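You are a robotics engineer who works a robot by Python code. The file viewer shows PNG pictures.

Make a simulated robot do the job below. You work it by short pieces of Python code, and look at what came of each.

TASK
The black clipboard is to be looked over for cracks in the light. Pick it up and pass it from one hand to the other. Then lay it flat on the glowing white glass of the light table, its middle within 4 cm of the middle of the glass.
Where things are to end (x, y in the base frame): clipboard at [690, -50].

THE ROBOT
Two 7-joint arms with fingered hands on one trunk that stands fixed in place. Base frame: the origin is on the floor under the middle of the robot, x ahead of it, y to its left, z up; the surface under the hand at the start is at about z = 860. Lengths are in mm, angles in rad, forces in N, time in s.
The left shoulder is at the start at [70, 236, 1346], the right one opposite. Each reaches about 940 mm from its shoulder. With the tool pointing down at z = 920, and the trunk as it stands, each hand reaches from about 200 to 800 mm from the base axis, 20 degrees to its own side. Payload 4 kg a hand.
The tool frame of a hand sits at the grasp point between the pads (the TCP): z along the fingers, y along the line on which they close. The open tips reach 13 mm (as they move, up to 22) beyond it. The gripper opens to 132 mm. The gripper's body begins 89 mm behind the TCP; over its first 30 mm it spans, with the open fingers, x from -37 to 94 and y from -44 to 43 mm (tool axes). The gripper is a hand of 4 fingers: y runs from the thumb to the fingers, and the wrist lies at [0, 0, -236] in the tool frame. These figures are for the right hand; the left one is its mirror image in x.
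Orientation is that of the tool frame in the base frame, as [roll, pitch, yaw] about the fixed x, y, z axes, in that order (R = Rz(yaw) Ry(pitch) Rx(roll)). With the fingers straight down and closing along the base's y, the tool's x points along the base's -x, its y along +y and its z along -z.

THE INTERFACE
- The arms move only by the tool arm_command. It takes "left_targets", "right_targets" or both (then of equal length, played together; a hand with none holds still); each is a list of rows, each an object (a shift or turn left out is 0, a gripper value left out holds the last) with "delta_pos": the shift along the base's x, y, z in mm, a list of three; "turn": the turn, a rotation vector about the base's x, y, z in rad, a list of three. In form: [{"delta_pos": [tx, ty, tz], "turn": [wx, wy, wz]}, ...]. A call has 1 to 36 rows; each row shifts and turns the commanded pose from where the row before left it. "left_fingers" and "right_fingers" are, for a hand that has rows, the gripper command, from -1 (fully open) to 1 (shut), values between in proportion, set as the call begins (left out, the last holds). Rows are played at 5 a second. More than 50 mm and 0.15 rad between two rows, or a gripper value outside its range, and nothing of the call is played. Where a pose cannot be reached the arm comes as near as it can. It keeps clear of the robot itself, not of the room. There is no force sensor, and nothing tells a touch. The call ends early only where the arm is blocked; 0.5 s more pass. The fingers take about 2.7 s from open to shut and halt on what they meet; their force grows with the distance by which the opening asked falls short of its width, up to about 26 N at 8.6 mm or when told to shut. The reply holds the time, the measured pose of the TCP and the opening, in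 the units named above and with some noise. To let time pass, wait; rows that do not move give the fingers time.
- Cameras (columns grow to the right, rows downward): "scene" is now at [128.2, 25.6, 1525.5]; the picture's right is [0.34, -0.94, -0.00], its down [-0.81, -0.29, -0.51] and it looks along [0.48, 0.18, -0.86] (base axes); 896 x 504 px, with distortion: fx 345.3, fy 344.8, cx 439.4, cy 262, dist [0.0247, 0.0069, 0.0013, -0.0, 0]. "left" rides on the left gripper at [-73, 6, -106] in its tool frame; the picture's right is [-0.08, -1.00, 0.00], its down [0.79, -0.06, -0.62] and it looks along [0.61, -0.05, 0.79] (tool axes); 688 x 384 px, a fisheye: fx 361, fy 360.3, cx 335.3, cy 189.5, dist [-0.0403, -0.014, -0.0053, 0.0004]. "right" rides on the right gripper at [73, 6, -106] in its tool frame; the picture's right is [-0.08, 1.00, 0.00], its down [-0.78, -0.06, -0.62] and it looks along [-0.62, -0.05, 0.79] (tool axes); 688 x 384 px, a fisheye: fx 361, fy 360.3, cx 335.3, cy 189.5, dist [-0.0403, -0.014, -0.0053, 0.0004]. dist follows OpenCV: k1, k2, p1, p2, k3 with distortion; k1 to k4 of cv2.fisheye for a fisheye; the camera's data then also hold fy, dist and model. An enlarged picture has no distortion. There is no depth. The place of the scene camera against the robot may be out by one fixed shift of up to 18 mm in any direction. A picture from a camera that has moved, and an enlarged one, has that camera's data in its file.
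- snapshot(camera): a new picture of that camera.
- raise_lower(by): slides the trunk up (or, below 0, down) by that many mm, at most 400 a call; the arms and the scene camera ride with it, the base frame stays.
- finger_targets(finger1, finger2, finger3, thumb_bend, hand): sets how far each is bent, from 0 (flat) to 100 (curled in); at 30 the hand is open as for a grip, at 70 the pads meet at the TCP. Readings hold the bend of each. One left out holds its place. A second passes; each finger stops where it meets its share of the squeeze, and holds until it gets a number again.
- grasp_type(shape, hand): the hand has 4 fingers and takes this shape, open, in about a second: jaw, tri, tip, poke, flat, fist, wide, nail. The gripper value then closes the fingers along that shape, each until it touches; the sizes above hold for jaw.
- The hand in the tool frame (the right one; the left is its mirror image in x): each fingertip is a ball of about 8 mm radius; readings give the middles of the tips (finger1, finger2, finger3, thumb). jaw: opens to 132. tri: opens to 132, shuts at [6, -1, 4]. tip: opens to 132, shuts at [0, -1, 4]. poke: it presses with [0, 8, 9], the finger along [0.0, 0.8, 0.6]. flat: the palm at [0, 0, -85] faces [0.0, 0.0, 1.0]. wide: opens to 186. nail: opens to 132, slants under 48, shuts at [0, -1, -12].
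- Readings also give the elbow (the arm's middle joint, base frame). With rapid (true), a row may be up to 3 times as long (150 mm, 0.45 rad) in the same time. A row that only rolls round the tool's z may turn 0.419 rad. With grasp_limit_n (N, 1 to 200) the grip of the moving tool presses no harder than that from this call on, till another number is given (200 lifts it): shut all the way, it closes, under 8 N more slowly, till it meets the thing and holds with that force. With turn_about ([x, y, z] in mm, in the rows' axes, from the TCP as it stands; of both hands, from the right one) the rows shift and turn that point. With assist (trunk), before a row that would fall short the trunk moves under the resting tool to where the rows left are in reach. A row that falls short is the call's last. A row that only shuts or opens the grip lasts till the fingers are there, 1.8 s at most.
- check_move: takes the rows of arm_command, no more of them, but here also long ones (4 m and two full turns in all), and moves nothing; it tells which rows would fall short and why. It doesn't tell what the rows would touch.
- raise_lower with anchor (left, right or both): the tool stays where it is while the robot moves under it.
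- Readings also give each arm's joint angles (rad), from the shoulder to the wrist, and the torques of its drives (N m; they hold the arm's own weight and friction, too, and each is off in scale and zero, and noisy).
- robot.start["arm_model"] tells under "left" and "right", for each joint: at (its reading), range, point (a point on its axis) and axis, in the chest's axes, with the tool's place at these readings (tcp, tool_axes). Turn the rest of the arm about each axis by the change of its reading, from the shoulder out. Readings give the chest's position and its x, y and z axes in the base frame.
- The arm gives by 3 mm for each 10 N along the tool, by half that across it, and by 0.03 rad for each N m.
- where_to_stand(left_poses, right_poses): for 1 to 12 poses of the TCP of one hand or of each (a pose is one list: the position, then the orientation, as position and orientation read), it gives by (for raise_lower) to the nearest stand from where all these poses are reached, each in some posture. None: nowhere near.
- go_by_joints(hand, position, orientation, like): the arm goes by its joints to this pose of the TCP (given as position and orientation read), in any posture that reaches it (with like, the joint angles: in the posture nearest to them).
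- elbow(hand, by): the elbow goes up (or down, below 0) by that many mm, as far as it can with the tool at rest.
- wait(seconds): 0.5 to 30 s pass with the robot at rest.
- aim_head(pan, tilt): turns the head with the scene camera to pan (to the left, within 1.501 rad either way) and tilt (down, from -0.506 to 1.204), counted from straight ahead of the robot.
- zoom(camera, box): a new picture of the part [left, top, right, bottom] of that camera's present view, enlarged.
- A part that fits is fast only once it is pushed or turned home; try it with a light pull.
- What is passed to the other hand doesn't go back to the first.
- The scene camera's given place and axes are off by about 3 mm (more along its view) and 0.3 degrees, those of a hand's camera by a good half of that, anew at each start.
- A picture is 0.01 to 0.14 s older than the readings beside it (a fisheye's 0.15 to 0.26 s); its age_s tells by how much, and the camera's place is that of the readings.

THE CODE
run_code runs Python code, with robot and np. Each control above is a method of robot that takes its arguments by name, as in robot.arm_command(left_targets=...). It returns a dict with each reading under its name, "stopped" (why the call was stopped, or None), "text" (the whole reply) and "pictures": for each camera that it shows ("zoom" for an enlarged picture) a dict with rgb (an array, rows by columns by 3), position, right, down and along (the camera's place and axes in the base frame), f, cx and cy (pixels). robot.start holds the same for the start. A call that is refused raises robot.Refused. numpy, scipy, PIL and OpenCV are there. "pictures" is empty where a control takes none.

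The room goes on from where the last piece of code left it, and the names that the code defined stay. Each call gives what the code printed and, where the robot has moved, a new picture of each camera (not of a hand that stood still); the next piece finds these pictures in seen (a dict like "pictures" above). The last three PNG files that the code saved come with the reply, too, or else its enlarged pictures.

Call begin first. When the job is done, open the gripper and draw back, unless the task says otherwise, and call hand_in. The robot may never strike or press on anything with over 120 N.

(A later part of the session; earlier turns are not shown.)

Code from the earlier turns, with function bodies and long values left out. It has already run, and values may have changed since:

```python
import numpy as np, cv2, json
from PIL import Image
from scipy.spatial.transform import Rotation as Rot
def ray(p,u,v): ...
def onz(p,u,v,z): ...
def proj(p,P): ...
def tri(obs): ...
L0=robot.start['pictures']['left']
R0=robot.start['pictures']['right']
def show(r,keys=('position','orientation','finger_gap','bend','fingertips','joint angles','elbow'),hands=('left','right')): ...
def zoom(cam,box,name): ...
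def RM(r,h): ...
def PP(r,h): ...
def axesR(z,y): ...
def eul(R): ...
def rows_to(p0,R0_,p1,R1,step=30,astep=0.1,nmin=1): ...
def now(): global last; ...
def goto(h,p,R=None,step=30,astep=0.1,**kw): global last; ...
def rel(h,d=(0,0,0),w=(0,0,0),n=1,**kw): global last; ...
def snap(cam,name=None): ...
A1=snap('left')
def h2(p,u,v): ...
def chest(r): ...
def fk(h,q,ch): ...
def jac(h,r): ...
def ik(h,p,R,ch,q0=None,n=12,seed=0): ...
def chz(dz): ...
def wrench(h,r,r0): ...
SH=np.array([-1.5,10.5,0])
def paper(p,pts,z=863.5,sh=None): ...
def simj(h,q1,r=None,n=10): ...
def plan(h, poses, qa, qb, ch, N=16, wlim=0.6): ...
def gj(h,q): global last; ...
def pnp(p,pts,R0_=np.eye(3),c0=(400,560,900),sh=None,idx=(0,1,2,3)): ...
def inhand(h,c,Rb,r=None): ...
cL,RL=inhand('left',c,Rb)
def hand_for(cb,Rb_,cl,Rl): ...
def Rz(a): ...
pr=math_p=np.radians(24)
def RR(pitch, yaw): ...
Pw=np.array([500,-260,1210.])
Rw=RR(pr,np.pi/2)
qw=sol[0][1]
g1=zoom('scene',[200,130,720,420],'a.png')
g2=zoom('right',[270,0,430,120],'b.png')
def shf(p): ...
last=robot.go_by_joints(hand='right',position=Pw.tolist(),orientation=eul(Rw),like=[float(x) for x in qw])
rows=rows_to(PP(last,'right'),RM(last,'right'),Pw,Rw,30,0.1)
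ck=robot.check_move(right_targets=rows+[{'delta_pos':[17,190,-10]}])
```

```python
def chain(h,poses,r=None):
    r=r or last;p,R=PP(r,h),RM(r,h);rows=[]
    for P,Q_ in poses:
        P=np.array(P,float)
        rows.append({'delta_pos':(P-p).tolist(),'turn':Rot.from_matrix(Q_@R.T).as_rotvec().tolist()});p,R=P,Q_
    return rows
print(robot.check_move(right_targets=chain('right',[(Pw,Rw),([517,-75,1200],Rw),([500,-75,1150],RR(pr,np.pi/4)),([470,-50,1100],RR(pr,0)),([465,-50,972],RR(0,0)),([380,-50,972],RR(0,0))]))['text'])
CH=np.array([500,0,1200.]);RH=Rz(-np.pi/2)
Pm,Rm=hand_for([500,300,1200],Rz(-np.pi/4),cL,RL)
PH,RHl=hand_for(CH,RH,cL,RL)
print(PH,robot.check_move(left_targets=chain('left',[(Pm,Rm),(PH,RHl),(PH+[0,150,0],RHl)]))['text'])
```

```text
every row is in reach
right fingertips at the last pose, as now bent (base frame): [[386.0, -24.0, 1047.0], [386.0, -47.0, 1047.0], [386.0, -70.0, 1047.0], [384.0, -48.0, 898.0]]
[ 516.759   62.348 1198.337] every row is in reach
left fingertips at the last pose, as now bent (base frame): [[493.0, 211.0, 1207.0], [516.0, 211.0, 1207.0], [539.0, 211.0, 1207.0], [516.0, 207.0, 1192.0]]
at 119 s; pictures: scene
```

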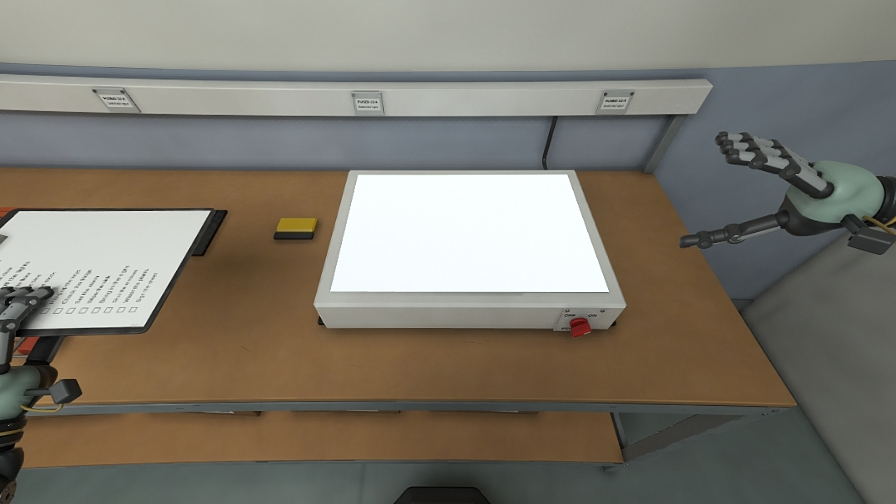

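```python
goto('right',Pw,Rw)
goto('left',Pm,Rm,step=15,astep=0.04)
goto('left',PH,RHl,step=15,astep=0.04)
now();show(last,keys=('position','orientation','finger_gap','joint angles','elbow'))
zz=zoom('scene',[220,70,670,324],'b.png')
```

```text
t 130.8 stopped None
  left position [517.7, 62.1, 1199.7]
  left orientation [1.163, 0.003, -0.002]
  left finger_gap 0.3
  left joint angles [0.372, 0.45, -0.162, 1.614, -1.159, 0.806, 0.555]
  left elbow [212.2, 380.7, 1065.7]
  right position [501.0, -256.8, 1210.7]
  right orientation [1.155, 0.004, -3.141]
  right finger_gap 131.8
  right joint angles [0.304, 1.035, -0.384, 1.567, -0.482, 1.395, 0.97]
  right elbow [151.9, -530.1, 1176.5]
at 131 s; pictures: scene, right, left, b.png
```

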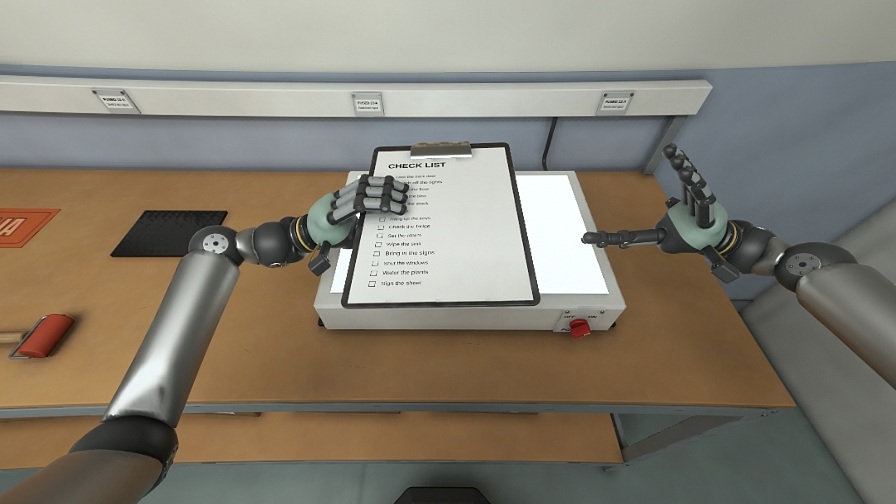

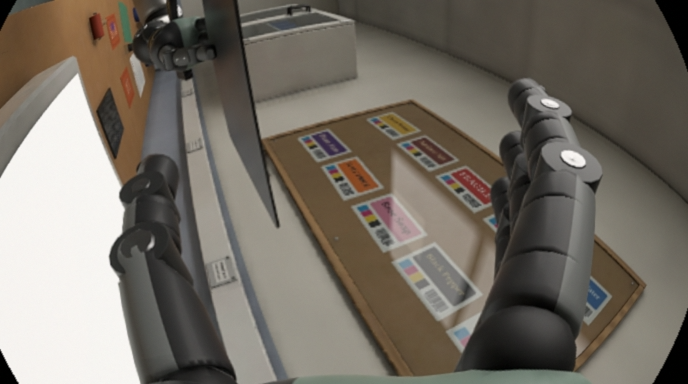

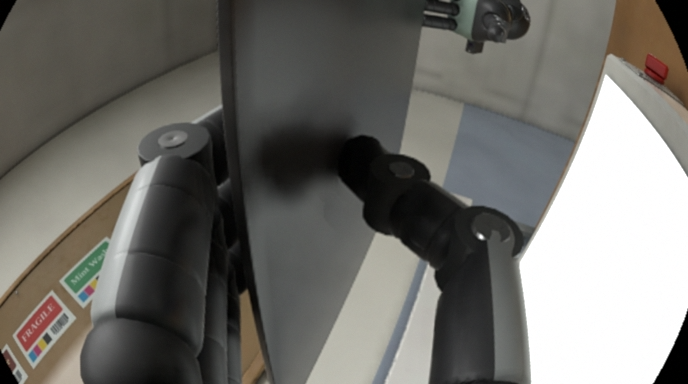

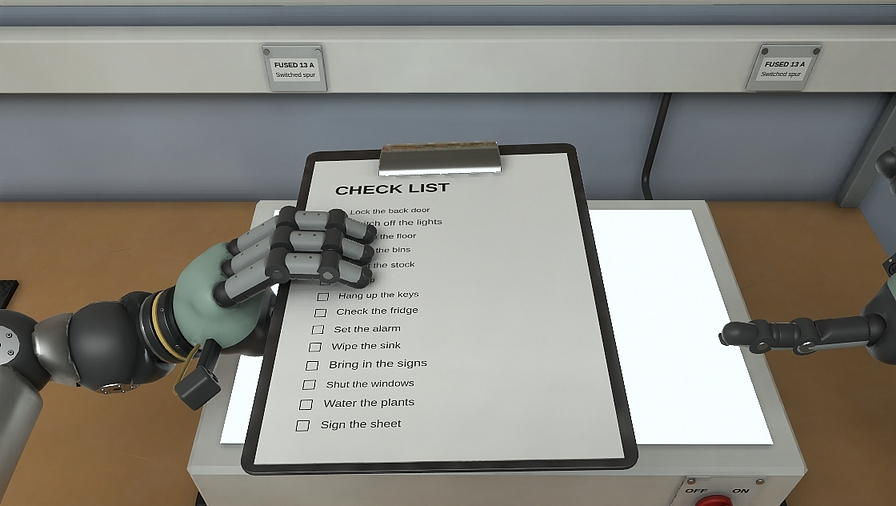

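```python
c,Rb=pnp(zz,[(315,161.5),(568,153),(624,458),(254,464)],R0_=RH,c0=CH)
inhand('left',c,Rb)
# board's far right corner as seen by the right camera
cor=c+Rb@np.array([113,160,-2])
print(cor,proj(seen['right'],[cor,c+Rb@np.array([113,0,-2]),c+Rb@np.array([-113,160,-2])]))
print(proj(zz,[PP(last,'left')+RM(last,'left')@np.array(t)-SH for t in last['left_fingertips']]))
print(proj(zz,[PP(last,'right')+RM(last,'right')@np.array(t)-SH for t in last['right_fingertips']]))
for uv in ((560,143.5),(635,450),(580,160),(440,469.5),(246,450)):
    o,d=ray(shf(zz),*uv);t=((c-o)@Rb[:,2])/(d@Rb[:,2]);print((Rb.T@(o+t*d-c)).round(1))
```

```text
centre [ 495.1    8.7 1200.7] rpy deg [ -0.3  -2.6 -90.5] res 0.8 corner z [1195.3 1204.7 1206.1 1196.7]
left pinch in board frame [-49.5  22.1   2. ] tool z in board [0.935 0.006 0.355] tool y in board [-0.355 -0.004  0.935]
[ 654.145 -105.707 1202.965] [[275.912 226.48 ]
 [240.072  58.809]
 [227.489 131.978]]
[[363.926 272.231]
 [367.365 250.658]
 [369.525 229.29 ]
 [373.687 266.283]]
[[928.402 202.759]
 [912.642 177.394]
 [897.874 156.762]
 [739.868 328.767]]
[100.5 162.4  -0. ]
[ 111.9 -143.2   -0. ]
[114.2 137.7  -0. ]
[   1.8 -154.    -0. ]
[-111.3 -138.9    0. ]
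at 131 s; pictures: none, as the robot has not moved
```

```python
a=np.radians(22)
Rr=Rb@axesR([-np.cos(a),0,np.sin(a)],[0,0,1])
def tcp_for(pb): return c+Rb@np.array(pb,float)-Rr@np.array([0,-1,4])
goto('right',tcp_for([160,16,-1.8]),Rr,step=20,right_fingers=0.1)
now();print(PP(last,'right'),tcp_for([160,16,-1.8]),last['right_finger_gap'])
snap('right','a.png')
goto('right',tcp_for([70,16,-1.8]),Rr,step=12)
now();print(PP(last,'right'),tcp_for([70,16,-1.8]),last['right_orientation'],eul(Rr))
zz=zoom('scene',[220,70,670,324],'b.png')
```

```text
[ 509.6 -156.3 1204.3] [ 509.711 -155.482 1205.561] 59.6
[ 510.2  -65.8 1203.2] [ 510.485  -65.576 1201.531] [1.232, -0.006, 3.131] [1.2316150082820507, -0.004721110495280678, 3.132764336702937]
at 136 s; pictures: scene, right, a.png, b.png
```

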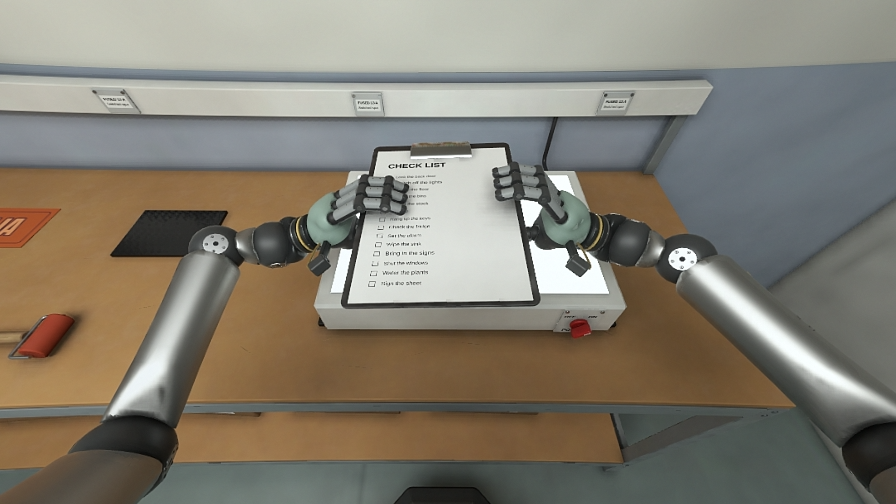

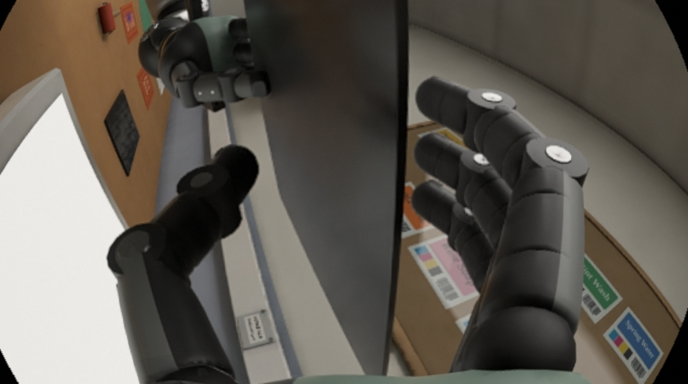

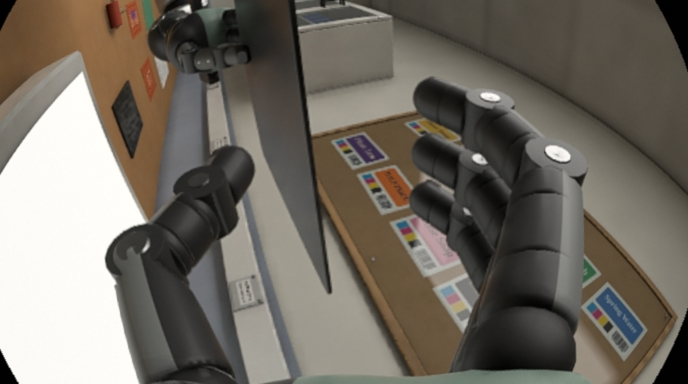

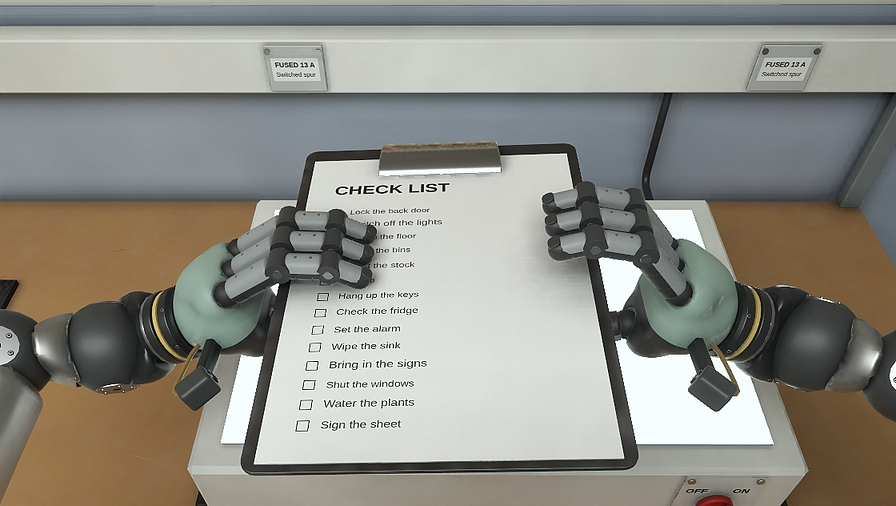

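```python
print(proj(seen['right'],[c+Rb@np.array([113,y,0]) for y in (-20,0,30,60,120)]))
last=robot.arm_command(right_targets=[{}]*2,right_fingers=0.75);now()
show(last,keys=('position','finger_gap','bend','fingertips'))
snap('right','a.png')
last=robot.arm_command(right_targets=[{}]*2,right_fingers=1);last=robot.wait(seconds=1.0)
show(last,keys=('position','finger_gap','bend','fingertips'))
zz=zoom('scene',[220,70,670,324],'b.png')
```

```text
[[395.437 117.121]
 [394.318 188.198]
 [391.196 264.556]
 [388.024 314.813]
 [383.13  373.142]]
t 137.9 stopped None
  left position [518.1, 62.3, 1198.2]
  left finger_gap 0.4
  left bend [71.0, 71.0, 71.0, 70.0]
  left fingertips [[-22.6, 7.0, 4.6], [-0.1, 6.6, 5.4], [23.3, 6.7, 5.5], [0.5, -8.8, 2.4]]
  right position [511.5, -66.1, 1203.0]
  right finger_gap 16.8
  right bend [65.0, 65.0, 65.0, 65.0]
  right fingertips [[23.0, 16.2, 4.9], [-0.1, 16.3, 4.7], [-23.0, 15.5, 5.7], [-0.1, -18.1, 3.9]]
t 140.6 stopped None
  left position [518.2, 63.6, 1199.9]
  left finger_gap 0.4
  left bend [71.0, 71.0, 71.0, 70.0]
  left fingertips [[-22.6, 7.0, 4.6], [-0.1, 6.6, 5.4], [23.3, 6.7, 5.5], [0.5, -8.8, 2.4]]
  right position [511.5, -65.7, 1203.0]
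  right finger_gap 1.7
  right bend [70.0, 70.0, 70.0, 70.0]
  right fingertips [[23.5, 6.6, 5.4], [0.2, 7.1, 4.8], [-23.2, 6.3, 5.7], [0.3, -9.3, 3.1]]
at 141 s; pictures: scene, right, a.png, b.png
```

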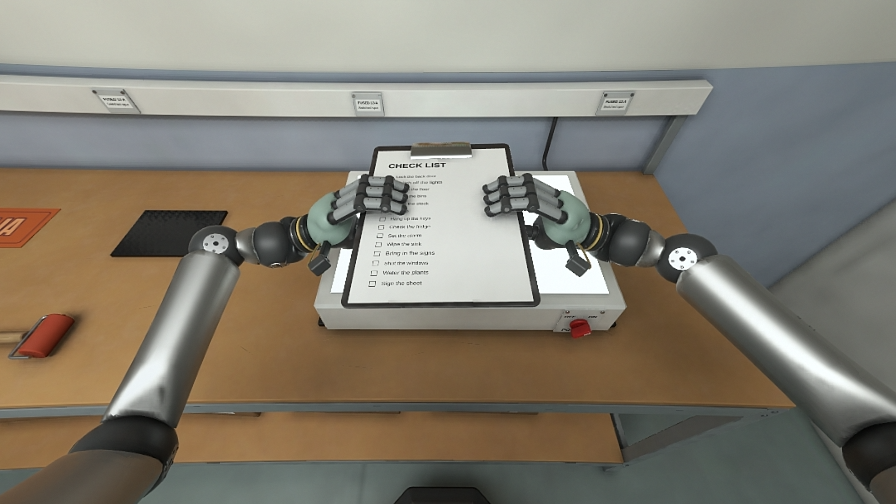

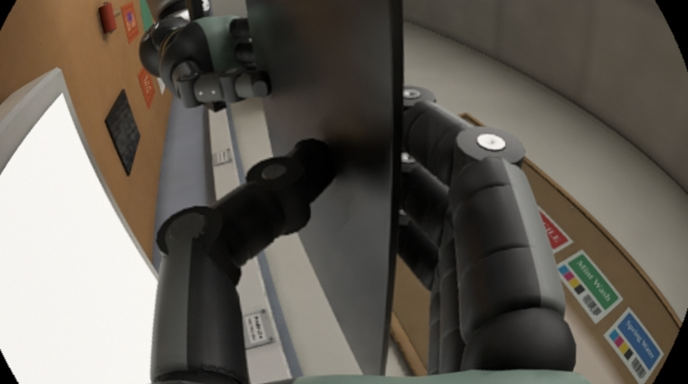

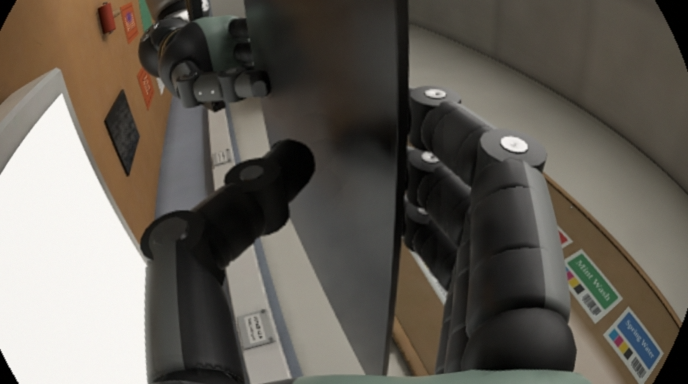

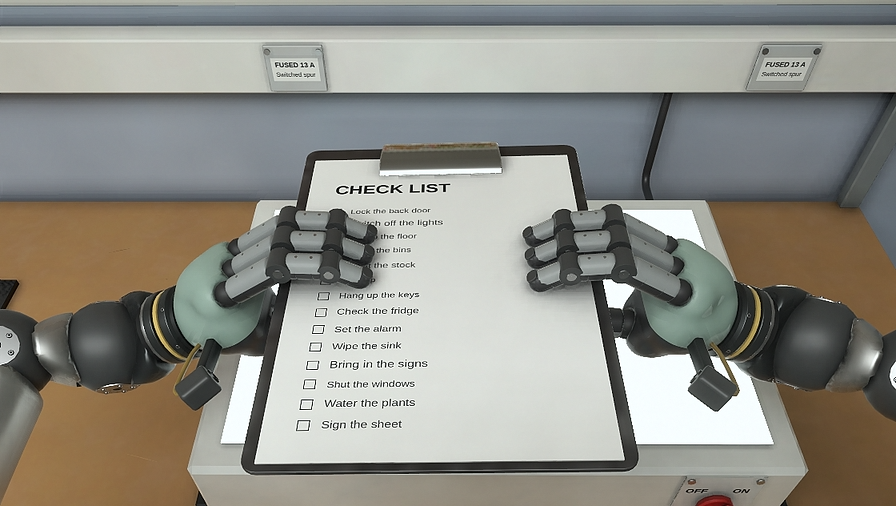

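```python
for g in (0.88,0.7,0.5):
    last=robot.arm_command(left_targets=[{}]*2,left_fingers=g);now()
    print(g,last['left_finger_gap'],last['left_fingertips'],last['right_finger_gap'],last['right_bend'])
zz=zoom('scene',[220,70,670,324],'b.png')
snap('right','a.png')
```

```text
0.88 7.9 [[-23.3, 11.4, 5.2], [-0.8, 10.5, 5.3], [23.1, 10.3, 4.9], [-0.5, -13.1, 2.2]] 1.7 [70.0, 70.0, 70.0, 70.0]
0.7 21.2 [[-22.7, 17.7, 5.3], [0.3, 18.0, 5.4], [23.0, 17.6, 4.8], [0.2, -19.8, 3.7]] 1.7 [70.0, 70.0, 70.0, 70.0]
0.5 33.9 [[-23.0, 25.1, 5.1], [0.1, 24.1, 5.1], [22.2, 24.9, 4.5], [-0.4, -26.2, 2.7]] 1.7 [70.0, 70.0, 70.0, 70.0]
at 147 s; pictures: scene, left, b.png, a.png
```

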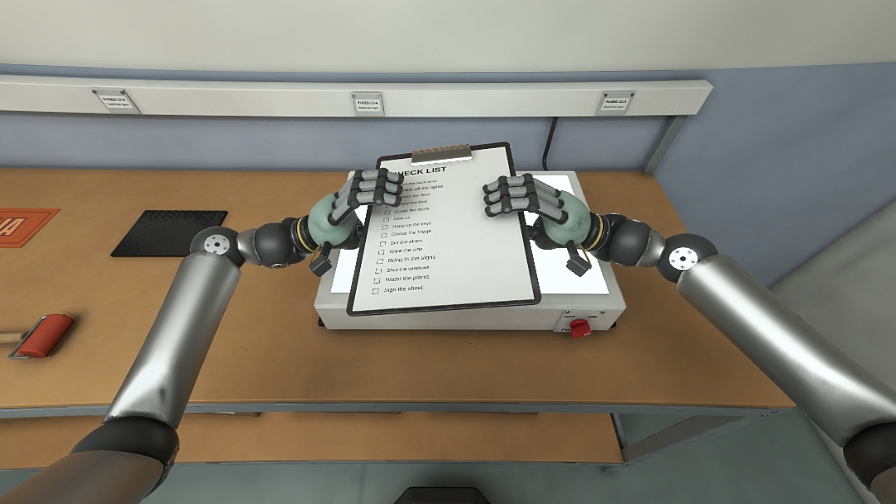

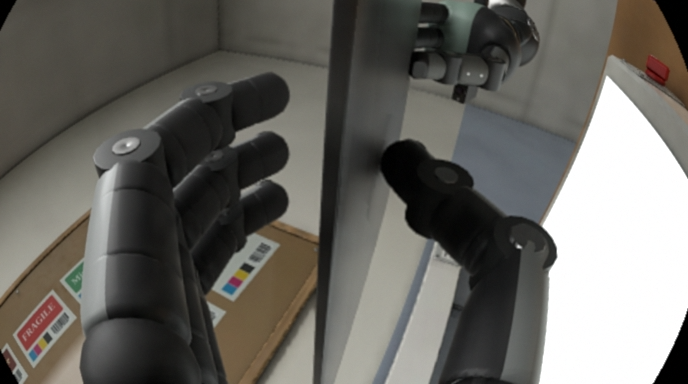

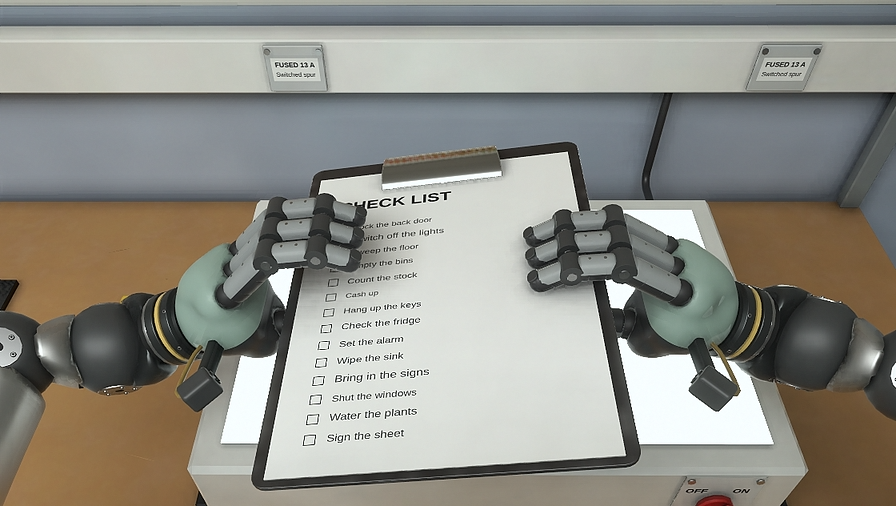

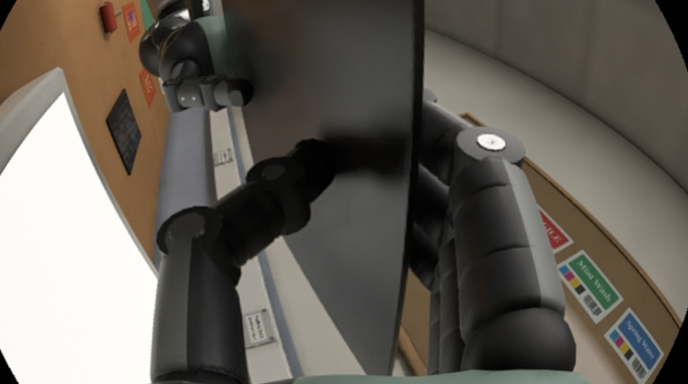

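```python
c,Rb=pnp(zz,[(320,180),(569,151.5),(626,455),(264,480)],R0_=RH,c0=CH)
inhand('right',c,Rb)
last=robot.arm_command(left_targets=[{}]*2,left_fingers=0.2);now()
print(last['left_finger_gap'],last['right_finger_gap'],last['right_bend'])
zz=zoom('scene',[220,70,670,324],'b.png')
snap('right','a.png')
```

```text
centre [ 495.     7.9 1192.8] rpy deg [ -0.5  -8.  -90.4] res 1.2 corner z [1176.9 1206.1 1208.8 1179.6]
right pinch in board frame [70.6 17.   0.3] tool z in board [-0.89   0.002  0.456] tool y in board [ 0.456 -0.002  0.89 ]
52.3 1.3 [70.0, 70.0, 70.0, 70.0]
at 148 s; pictures: scene, left, b.png, a.png
```

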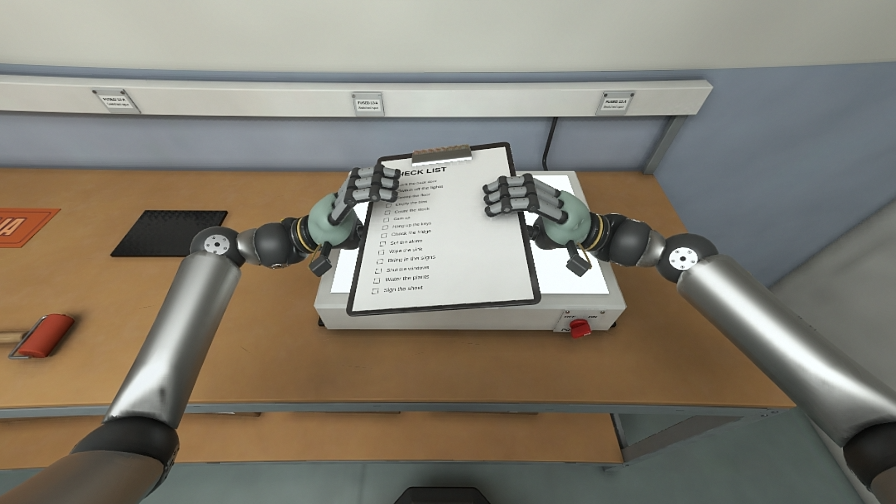

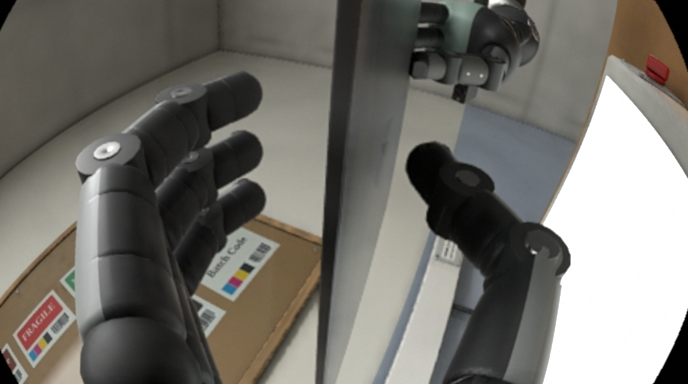

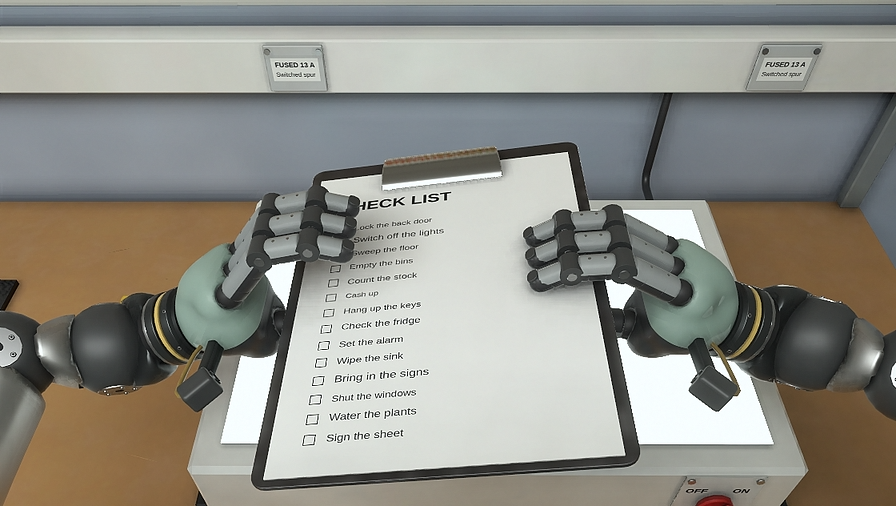

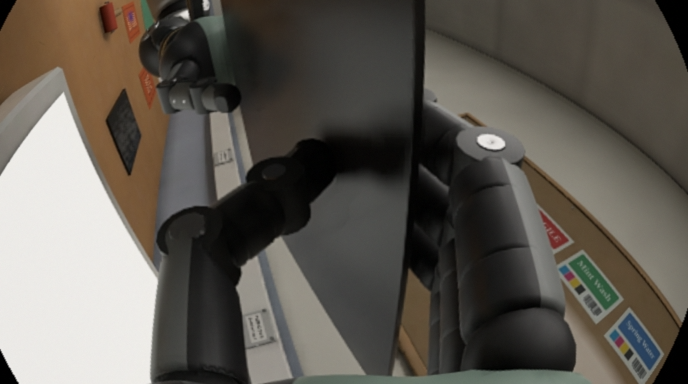

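```python
rel('left',[0,0,-6])
rel('left',[0,110,-15],n=7)
rel('left',[-60,260,50],[0,0,0.5],n=10)
cR,RRb=inhand('right',c,Rb)
P,R=hand_for([500,5,1200],RH,cR,RRb)
goto('right',P,R,step=10,astep=0.03)
now();show(last,keys=('position','orientation','finger_gap','joint angles','elbow'))
zz=zoom('scene',[220,70,670,324],'b.png')
```

```text
right pinch in board frame [70.  16.6 -1.2] tool z in board [-0.89   0.002  0.455] tool y in board [ 0.455 -0.002  0.89 ]
t 155.5 stopped None
  left position [458.1, 433.6, 1227.0]
  left orientation [1.162, -0.002, 0.501]
  left finger_gap 52.3
  left joint angles [-0.183, 0.843, 0.635, 1.524, -1.211, 1.176, 0.553]
  left elbow [54.6, 506.6, 1129.7]
  right position [516.4, -70.1, 1198.6]
  right orientation [1.102, 0.0, -3.14]
  right finger_gap 1.3
  right joint angles [0.419, 0.717, -0.571, 1.686, -0.464, 1.016, 0.887]
  right elbow [202.9, -450.2, 1108.2]
at 156 s; pictures: scene, right, left, b.png
```

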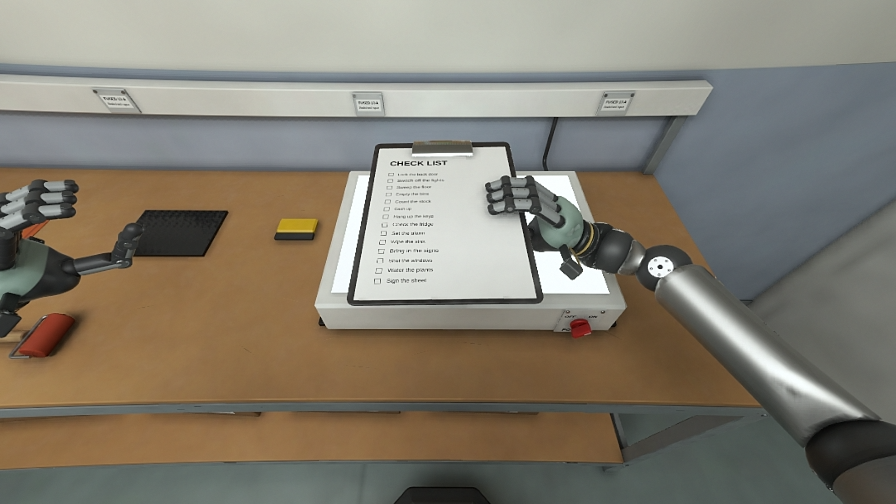

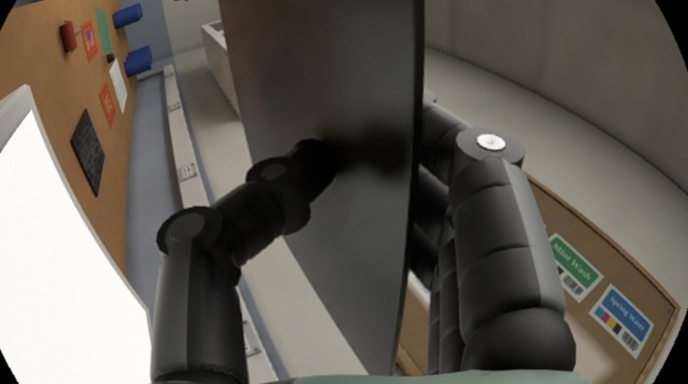

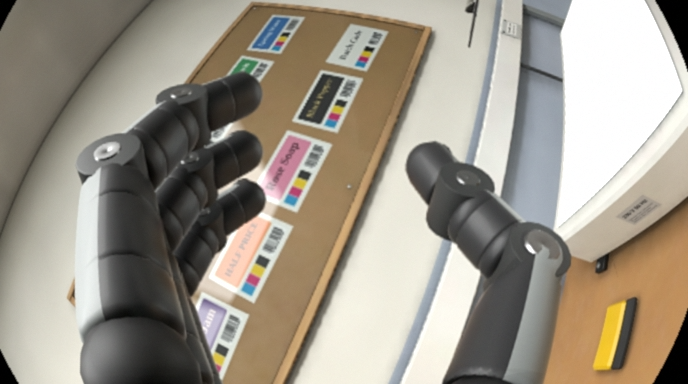

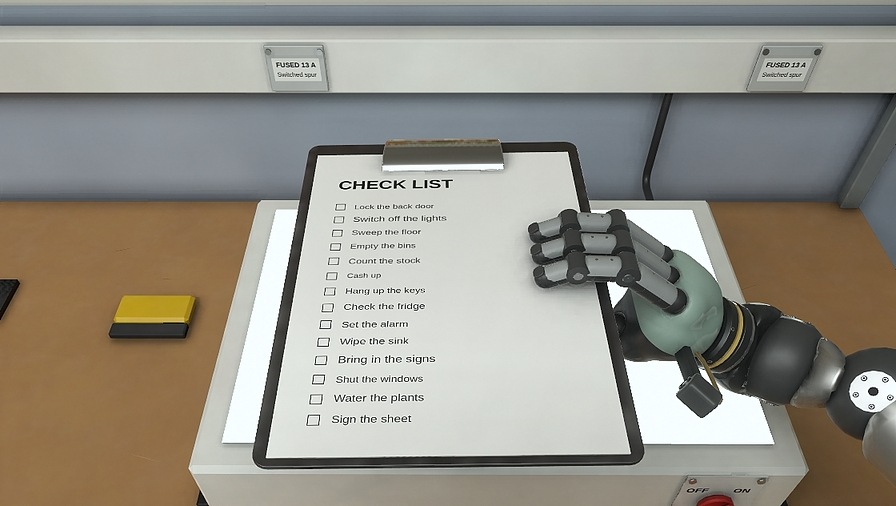

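```python
c,Rb=pnp(zz,[(318,155),(569,151.5),(631,455),(266,457)],R0_=RH,c0=CH)
cR,RRb=inhand('right',c,Rb)
P1,R1=hand_for([530,-30,1170],Rz(-3*np.pi/4),cR,RRb)
P2,R2=hand_for([545,-50,1110],Rz(-np.pi),cR,RRb)
print(robot.check_move(right_targets=chain('right',[(P1,R1),(P2,R2),([462,-67,1060],RR(0.05,0)),([460,-67,972],RR(0.05,0)),([380,-67,972],RR(0.05,0))]))['text'])
goto('right',P1,R1,step=12,astep=0.04)
goto('right',P2,R2,step=12,astep=0.04)
now();show(last,hands=('right',),keys=('position','orientation','finger_gap','joint angles','elbow'))
zz=zoom('scene',[270,130,680,360],'b.png')
```

```text
centre [ 499.9    6.3 1199.2] rpy deg [  0.4  -0.6 -89.7] res 0.5 corner z [1199.1 1201.4 1199.2 1196.9]
right pinch in board frame [72.4 16.2 -0.6] tool z in board [-0.887  0.006  0.462] tool y in board [0.462 0.005 0.887]
every row is in reach
right fingertips at the last pose, as now bent (base frame): [[384.0, -43.0, 981.0], [384.0, -66.0, 982.0], [384.0, -89.0, 982.0], [383.0, -66.0, 965.0]]
t 165.1 stopped None
  right position [467.0, -66.4, 1108.7]
  right orientation [1.092, -0.013, 1.569]
  right finger_gap 0.9
  right joint angles [-0.421, 0.066, -0.639, 2.007, 0.51, 0.539, -0.208]
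  right elbow [-48.5, -238.0, 1019.6]
at 165 s; pictures: scene, right, b.png
```

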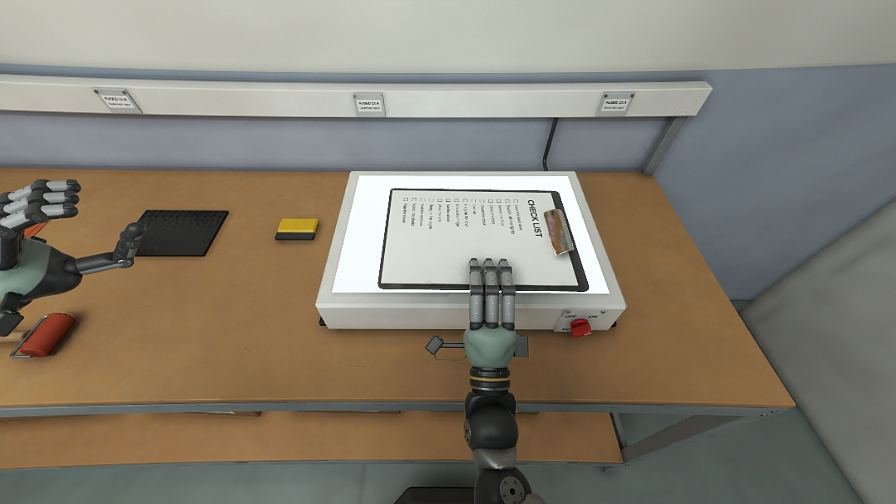

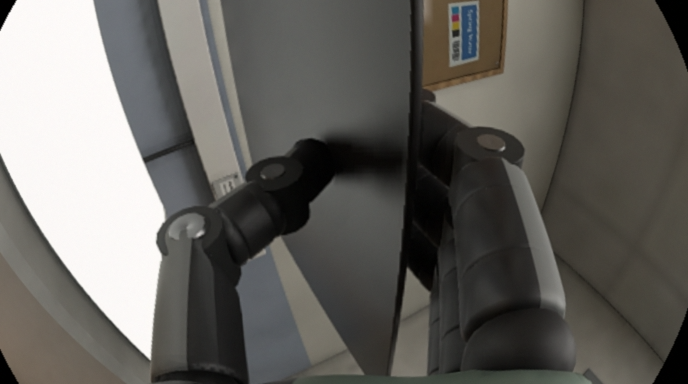

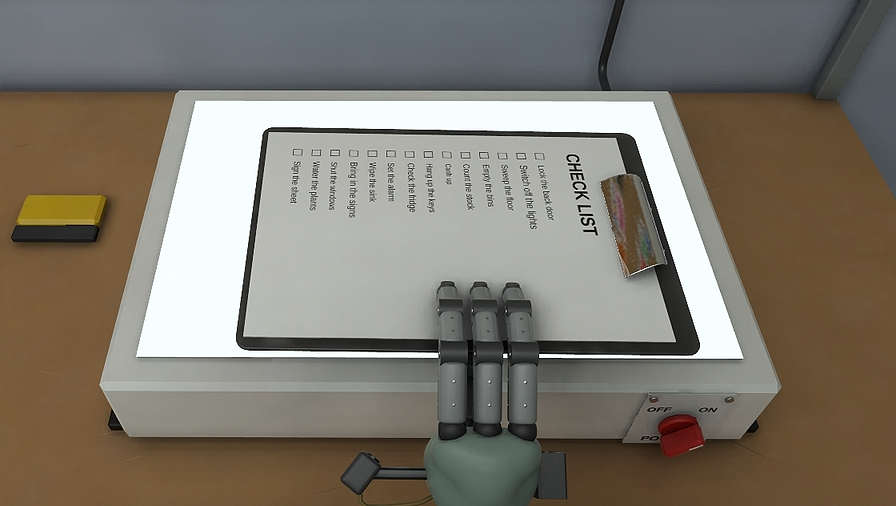

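```python
c,Rb=pnp(zz,[(616,138.5),(675,343),(245,338),(269,132)],R0_=Rz(np.pi),c0=[545,-50,1110])
cR,RRb=inhand('right',c,Rb)
D1=snap('right')
goto('right',[462,-66,1040],RR(np.radians(16),0),step=10,astep=0.03)
now();show(last,hands=('right',),keys=('position','orientation','finger_gap','joint angles','elbow'))
D2=snap('right')
Image.fromarray(D1['rgb']).resize((1376,768),Image.LANCZOS).save('a.png')
Image.fromarray(D2['rgb']).resize((1376,768),Image.LANCZOS).save('b.png')
zz=zoom('scene',[270,130,680,360],'c.png')
```

```text
centre [ 539.9  -48.3 1106.8] rpy deg [  -1.3    1.1 -179.8] res 0.3 corner z [1105.4 1101.2 1108.2 1112.3]
right pinch in board frame [68.9 17.8  4.6] tool z in board [-0.896  0.     0.443] tool y in board [ 0.443 -0.012  0.896]
t 167.3 stopped None
  right position [463.1, -66.3, 1040.1]
  right orientation [1.291, 0.001, 1.568]
  right finger_gap 0.9
  right joint angles [-0.483, 0.054, -0.625, 1.963, 0.525, 0.438, -0.19]
  right elbow [-70.6, -238.1, 1024.5]
at 167 s; pictures: scene, right, a.png, b.png, c.png
```

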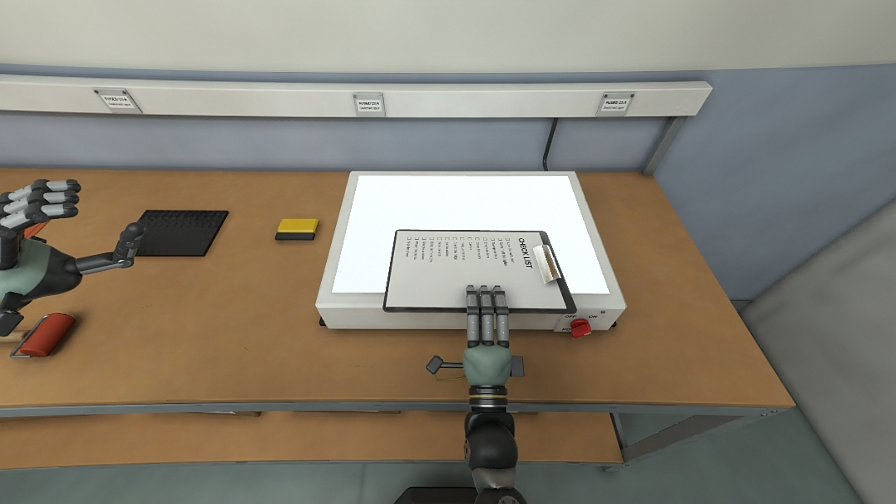

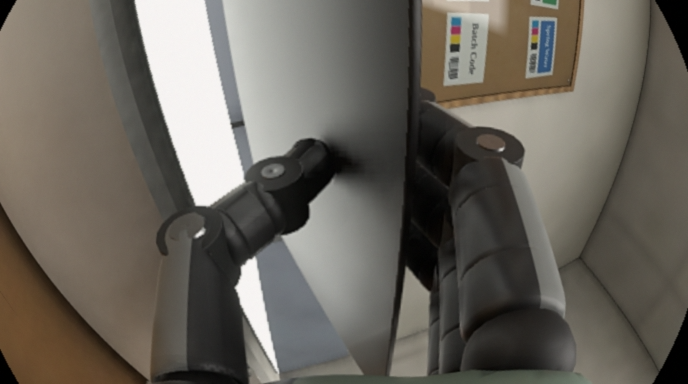

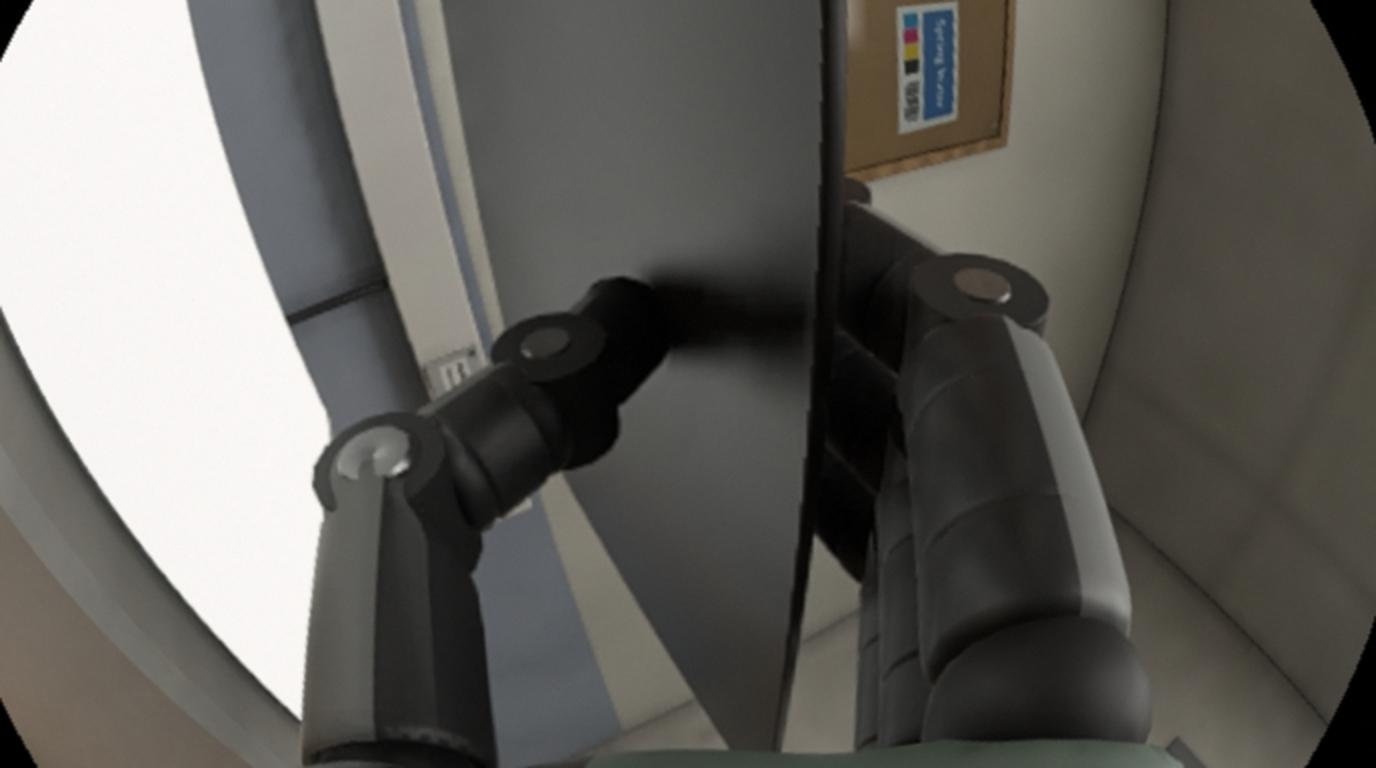

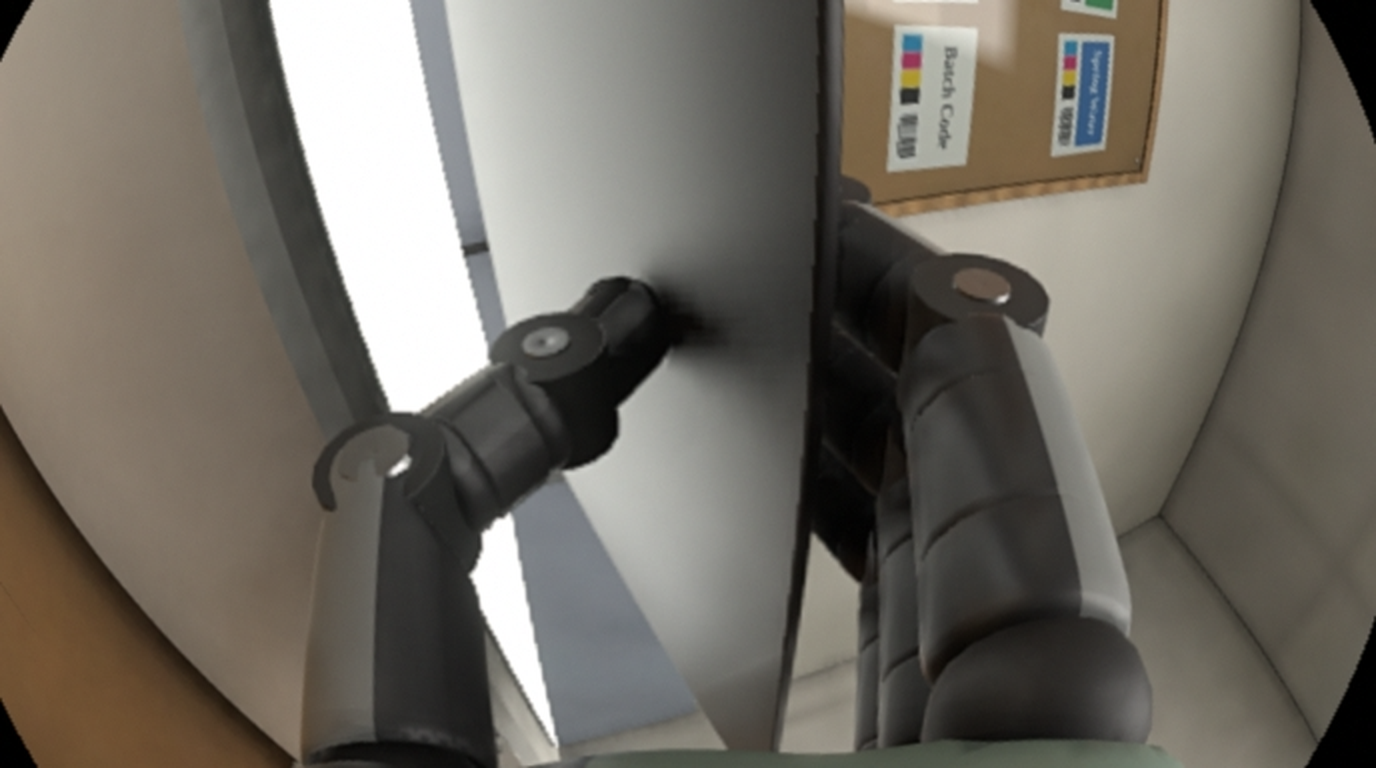

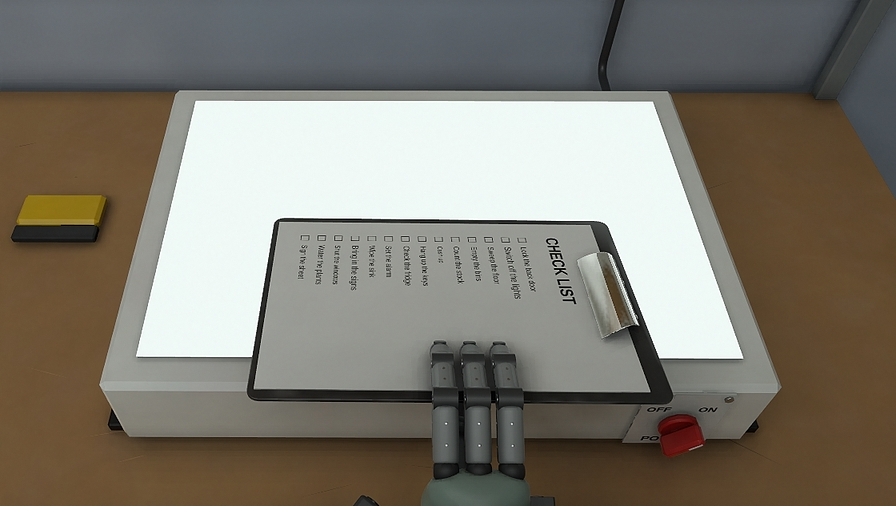

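```python
def fitline(obs):
    A=[];b=[]
    for p,u,v in obs:
        o,d=ray(p,u,v);n=np.array([d[2],-d[0]]);n/=np.linalg.norm(n);A.append(n);b.append(n@o[[0,2]])
    A=np.array(A);b=np.array(b);x=np.linalg.lstsq(A,b,rcond=None)[0];return x.round(1),(A@x-b).round(1)
print('glass front',fitline([h2(D2,271,10),h2(D2,318,200),h2(D2,386,400),h2(D1,5,320),h2(D1,100,485),h2(D1,290,710),(g2,400,201),(g2,680,176),(shf(zz),200,357.5)]))
print('glass back',fitline([h2(D2,410,5),h2(D2,462,245),h2(D1,190,10),h2(D1,288,320),(shf(zz),420,101),(R0,365,272)]))
print('box front (foot of chamfer)',fitline([h2(D2,184,10),h2(D2,228,200),h2(D2,320,420),(g2,300,54),(shf(zz),200,391.5),h2(D1,5,515)]))
print('box top (head of chamfer)',fitline([h2(D2,223,10),h2(D2,270,200),h2(D2,355,420),(shf(zz),200,382.5)]))
c,Rb=pnp(zz,[(590,225.5),(650,393),(255,389),(279,221.5)],R0_=Rz(np.pi),c0=[545,-50,1030])
cR,RRb=inhand('right',c,Rb)
```

```text
glass front (array([511.6, 972.7]), array([-0.4, -0.4, -0.7,  0.9,  1.6,  1.2,  0.8,  0.6, -3.7]))
glass back (array([867.6, 975.3]), array([-2. , -0.6,  1.1,  2.1, -2. ,  1.4]))
box front (foot of chamfer) (array([480.9, 964.1]), array([ 0.5, -0.3,  0.5,  1.6, -2.8,  0.8]))
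box top (head of chamfer) (array([482.2, 971.5]), array([ 0. , -0.2,  0.1,  0. ]))
centre [ 535.1  -48.  1024.4] rpy deg [  -1.   -10.  -179.8] res 0.4 corner z [1003.6 1040.2 1045.2 1008.6]
right pinch in board frame [69.7 18.   4.1] tool z in board [-0.898 -0.001  0.439] tool y in board [ 0.439 -0.018  0.898]
at 167 s; pictures: none, as the robot has not moved
```

```python
Rx=lambda a: Rot.from_rotvec([a,0,0]).as_matrix()
goto('right',[461,-66,1008],Rx(-0.006)@RR(np.radians(15),0),step=5,astep=0.02)
ref=last
goto('right',[461,-66,984],Rx(-0.006)@RR(np.radians(2),0),step=3,astep=0.025)
now();show(last,hands=('right',),keys=('position','orientation','finger_gap','fingertips'))
D3=snap('right')
Image.fromarray(D3['rgb']).resize((1376,768),Image.LANCZOS).save('b.png')
zz=zoom('scene',[330,200,620,364],'c.png')
```

```text
t 171.9 stopped None
  right position [459.8, -65.3, 982.7]
  right orientation [1.527, 0.009, 1.575]
  right finger_gap 0.3
  right fingertips [[23.1, 5.8, 3.5], [0.8, 6.1, 4.4], [-23.0, 4.2, 4.6], [-0.2, -10.8, 3.7]]
at 172 s; pictures: scene, right, b.png, c.png
```

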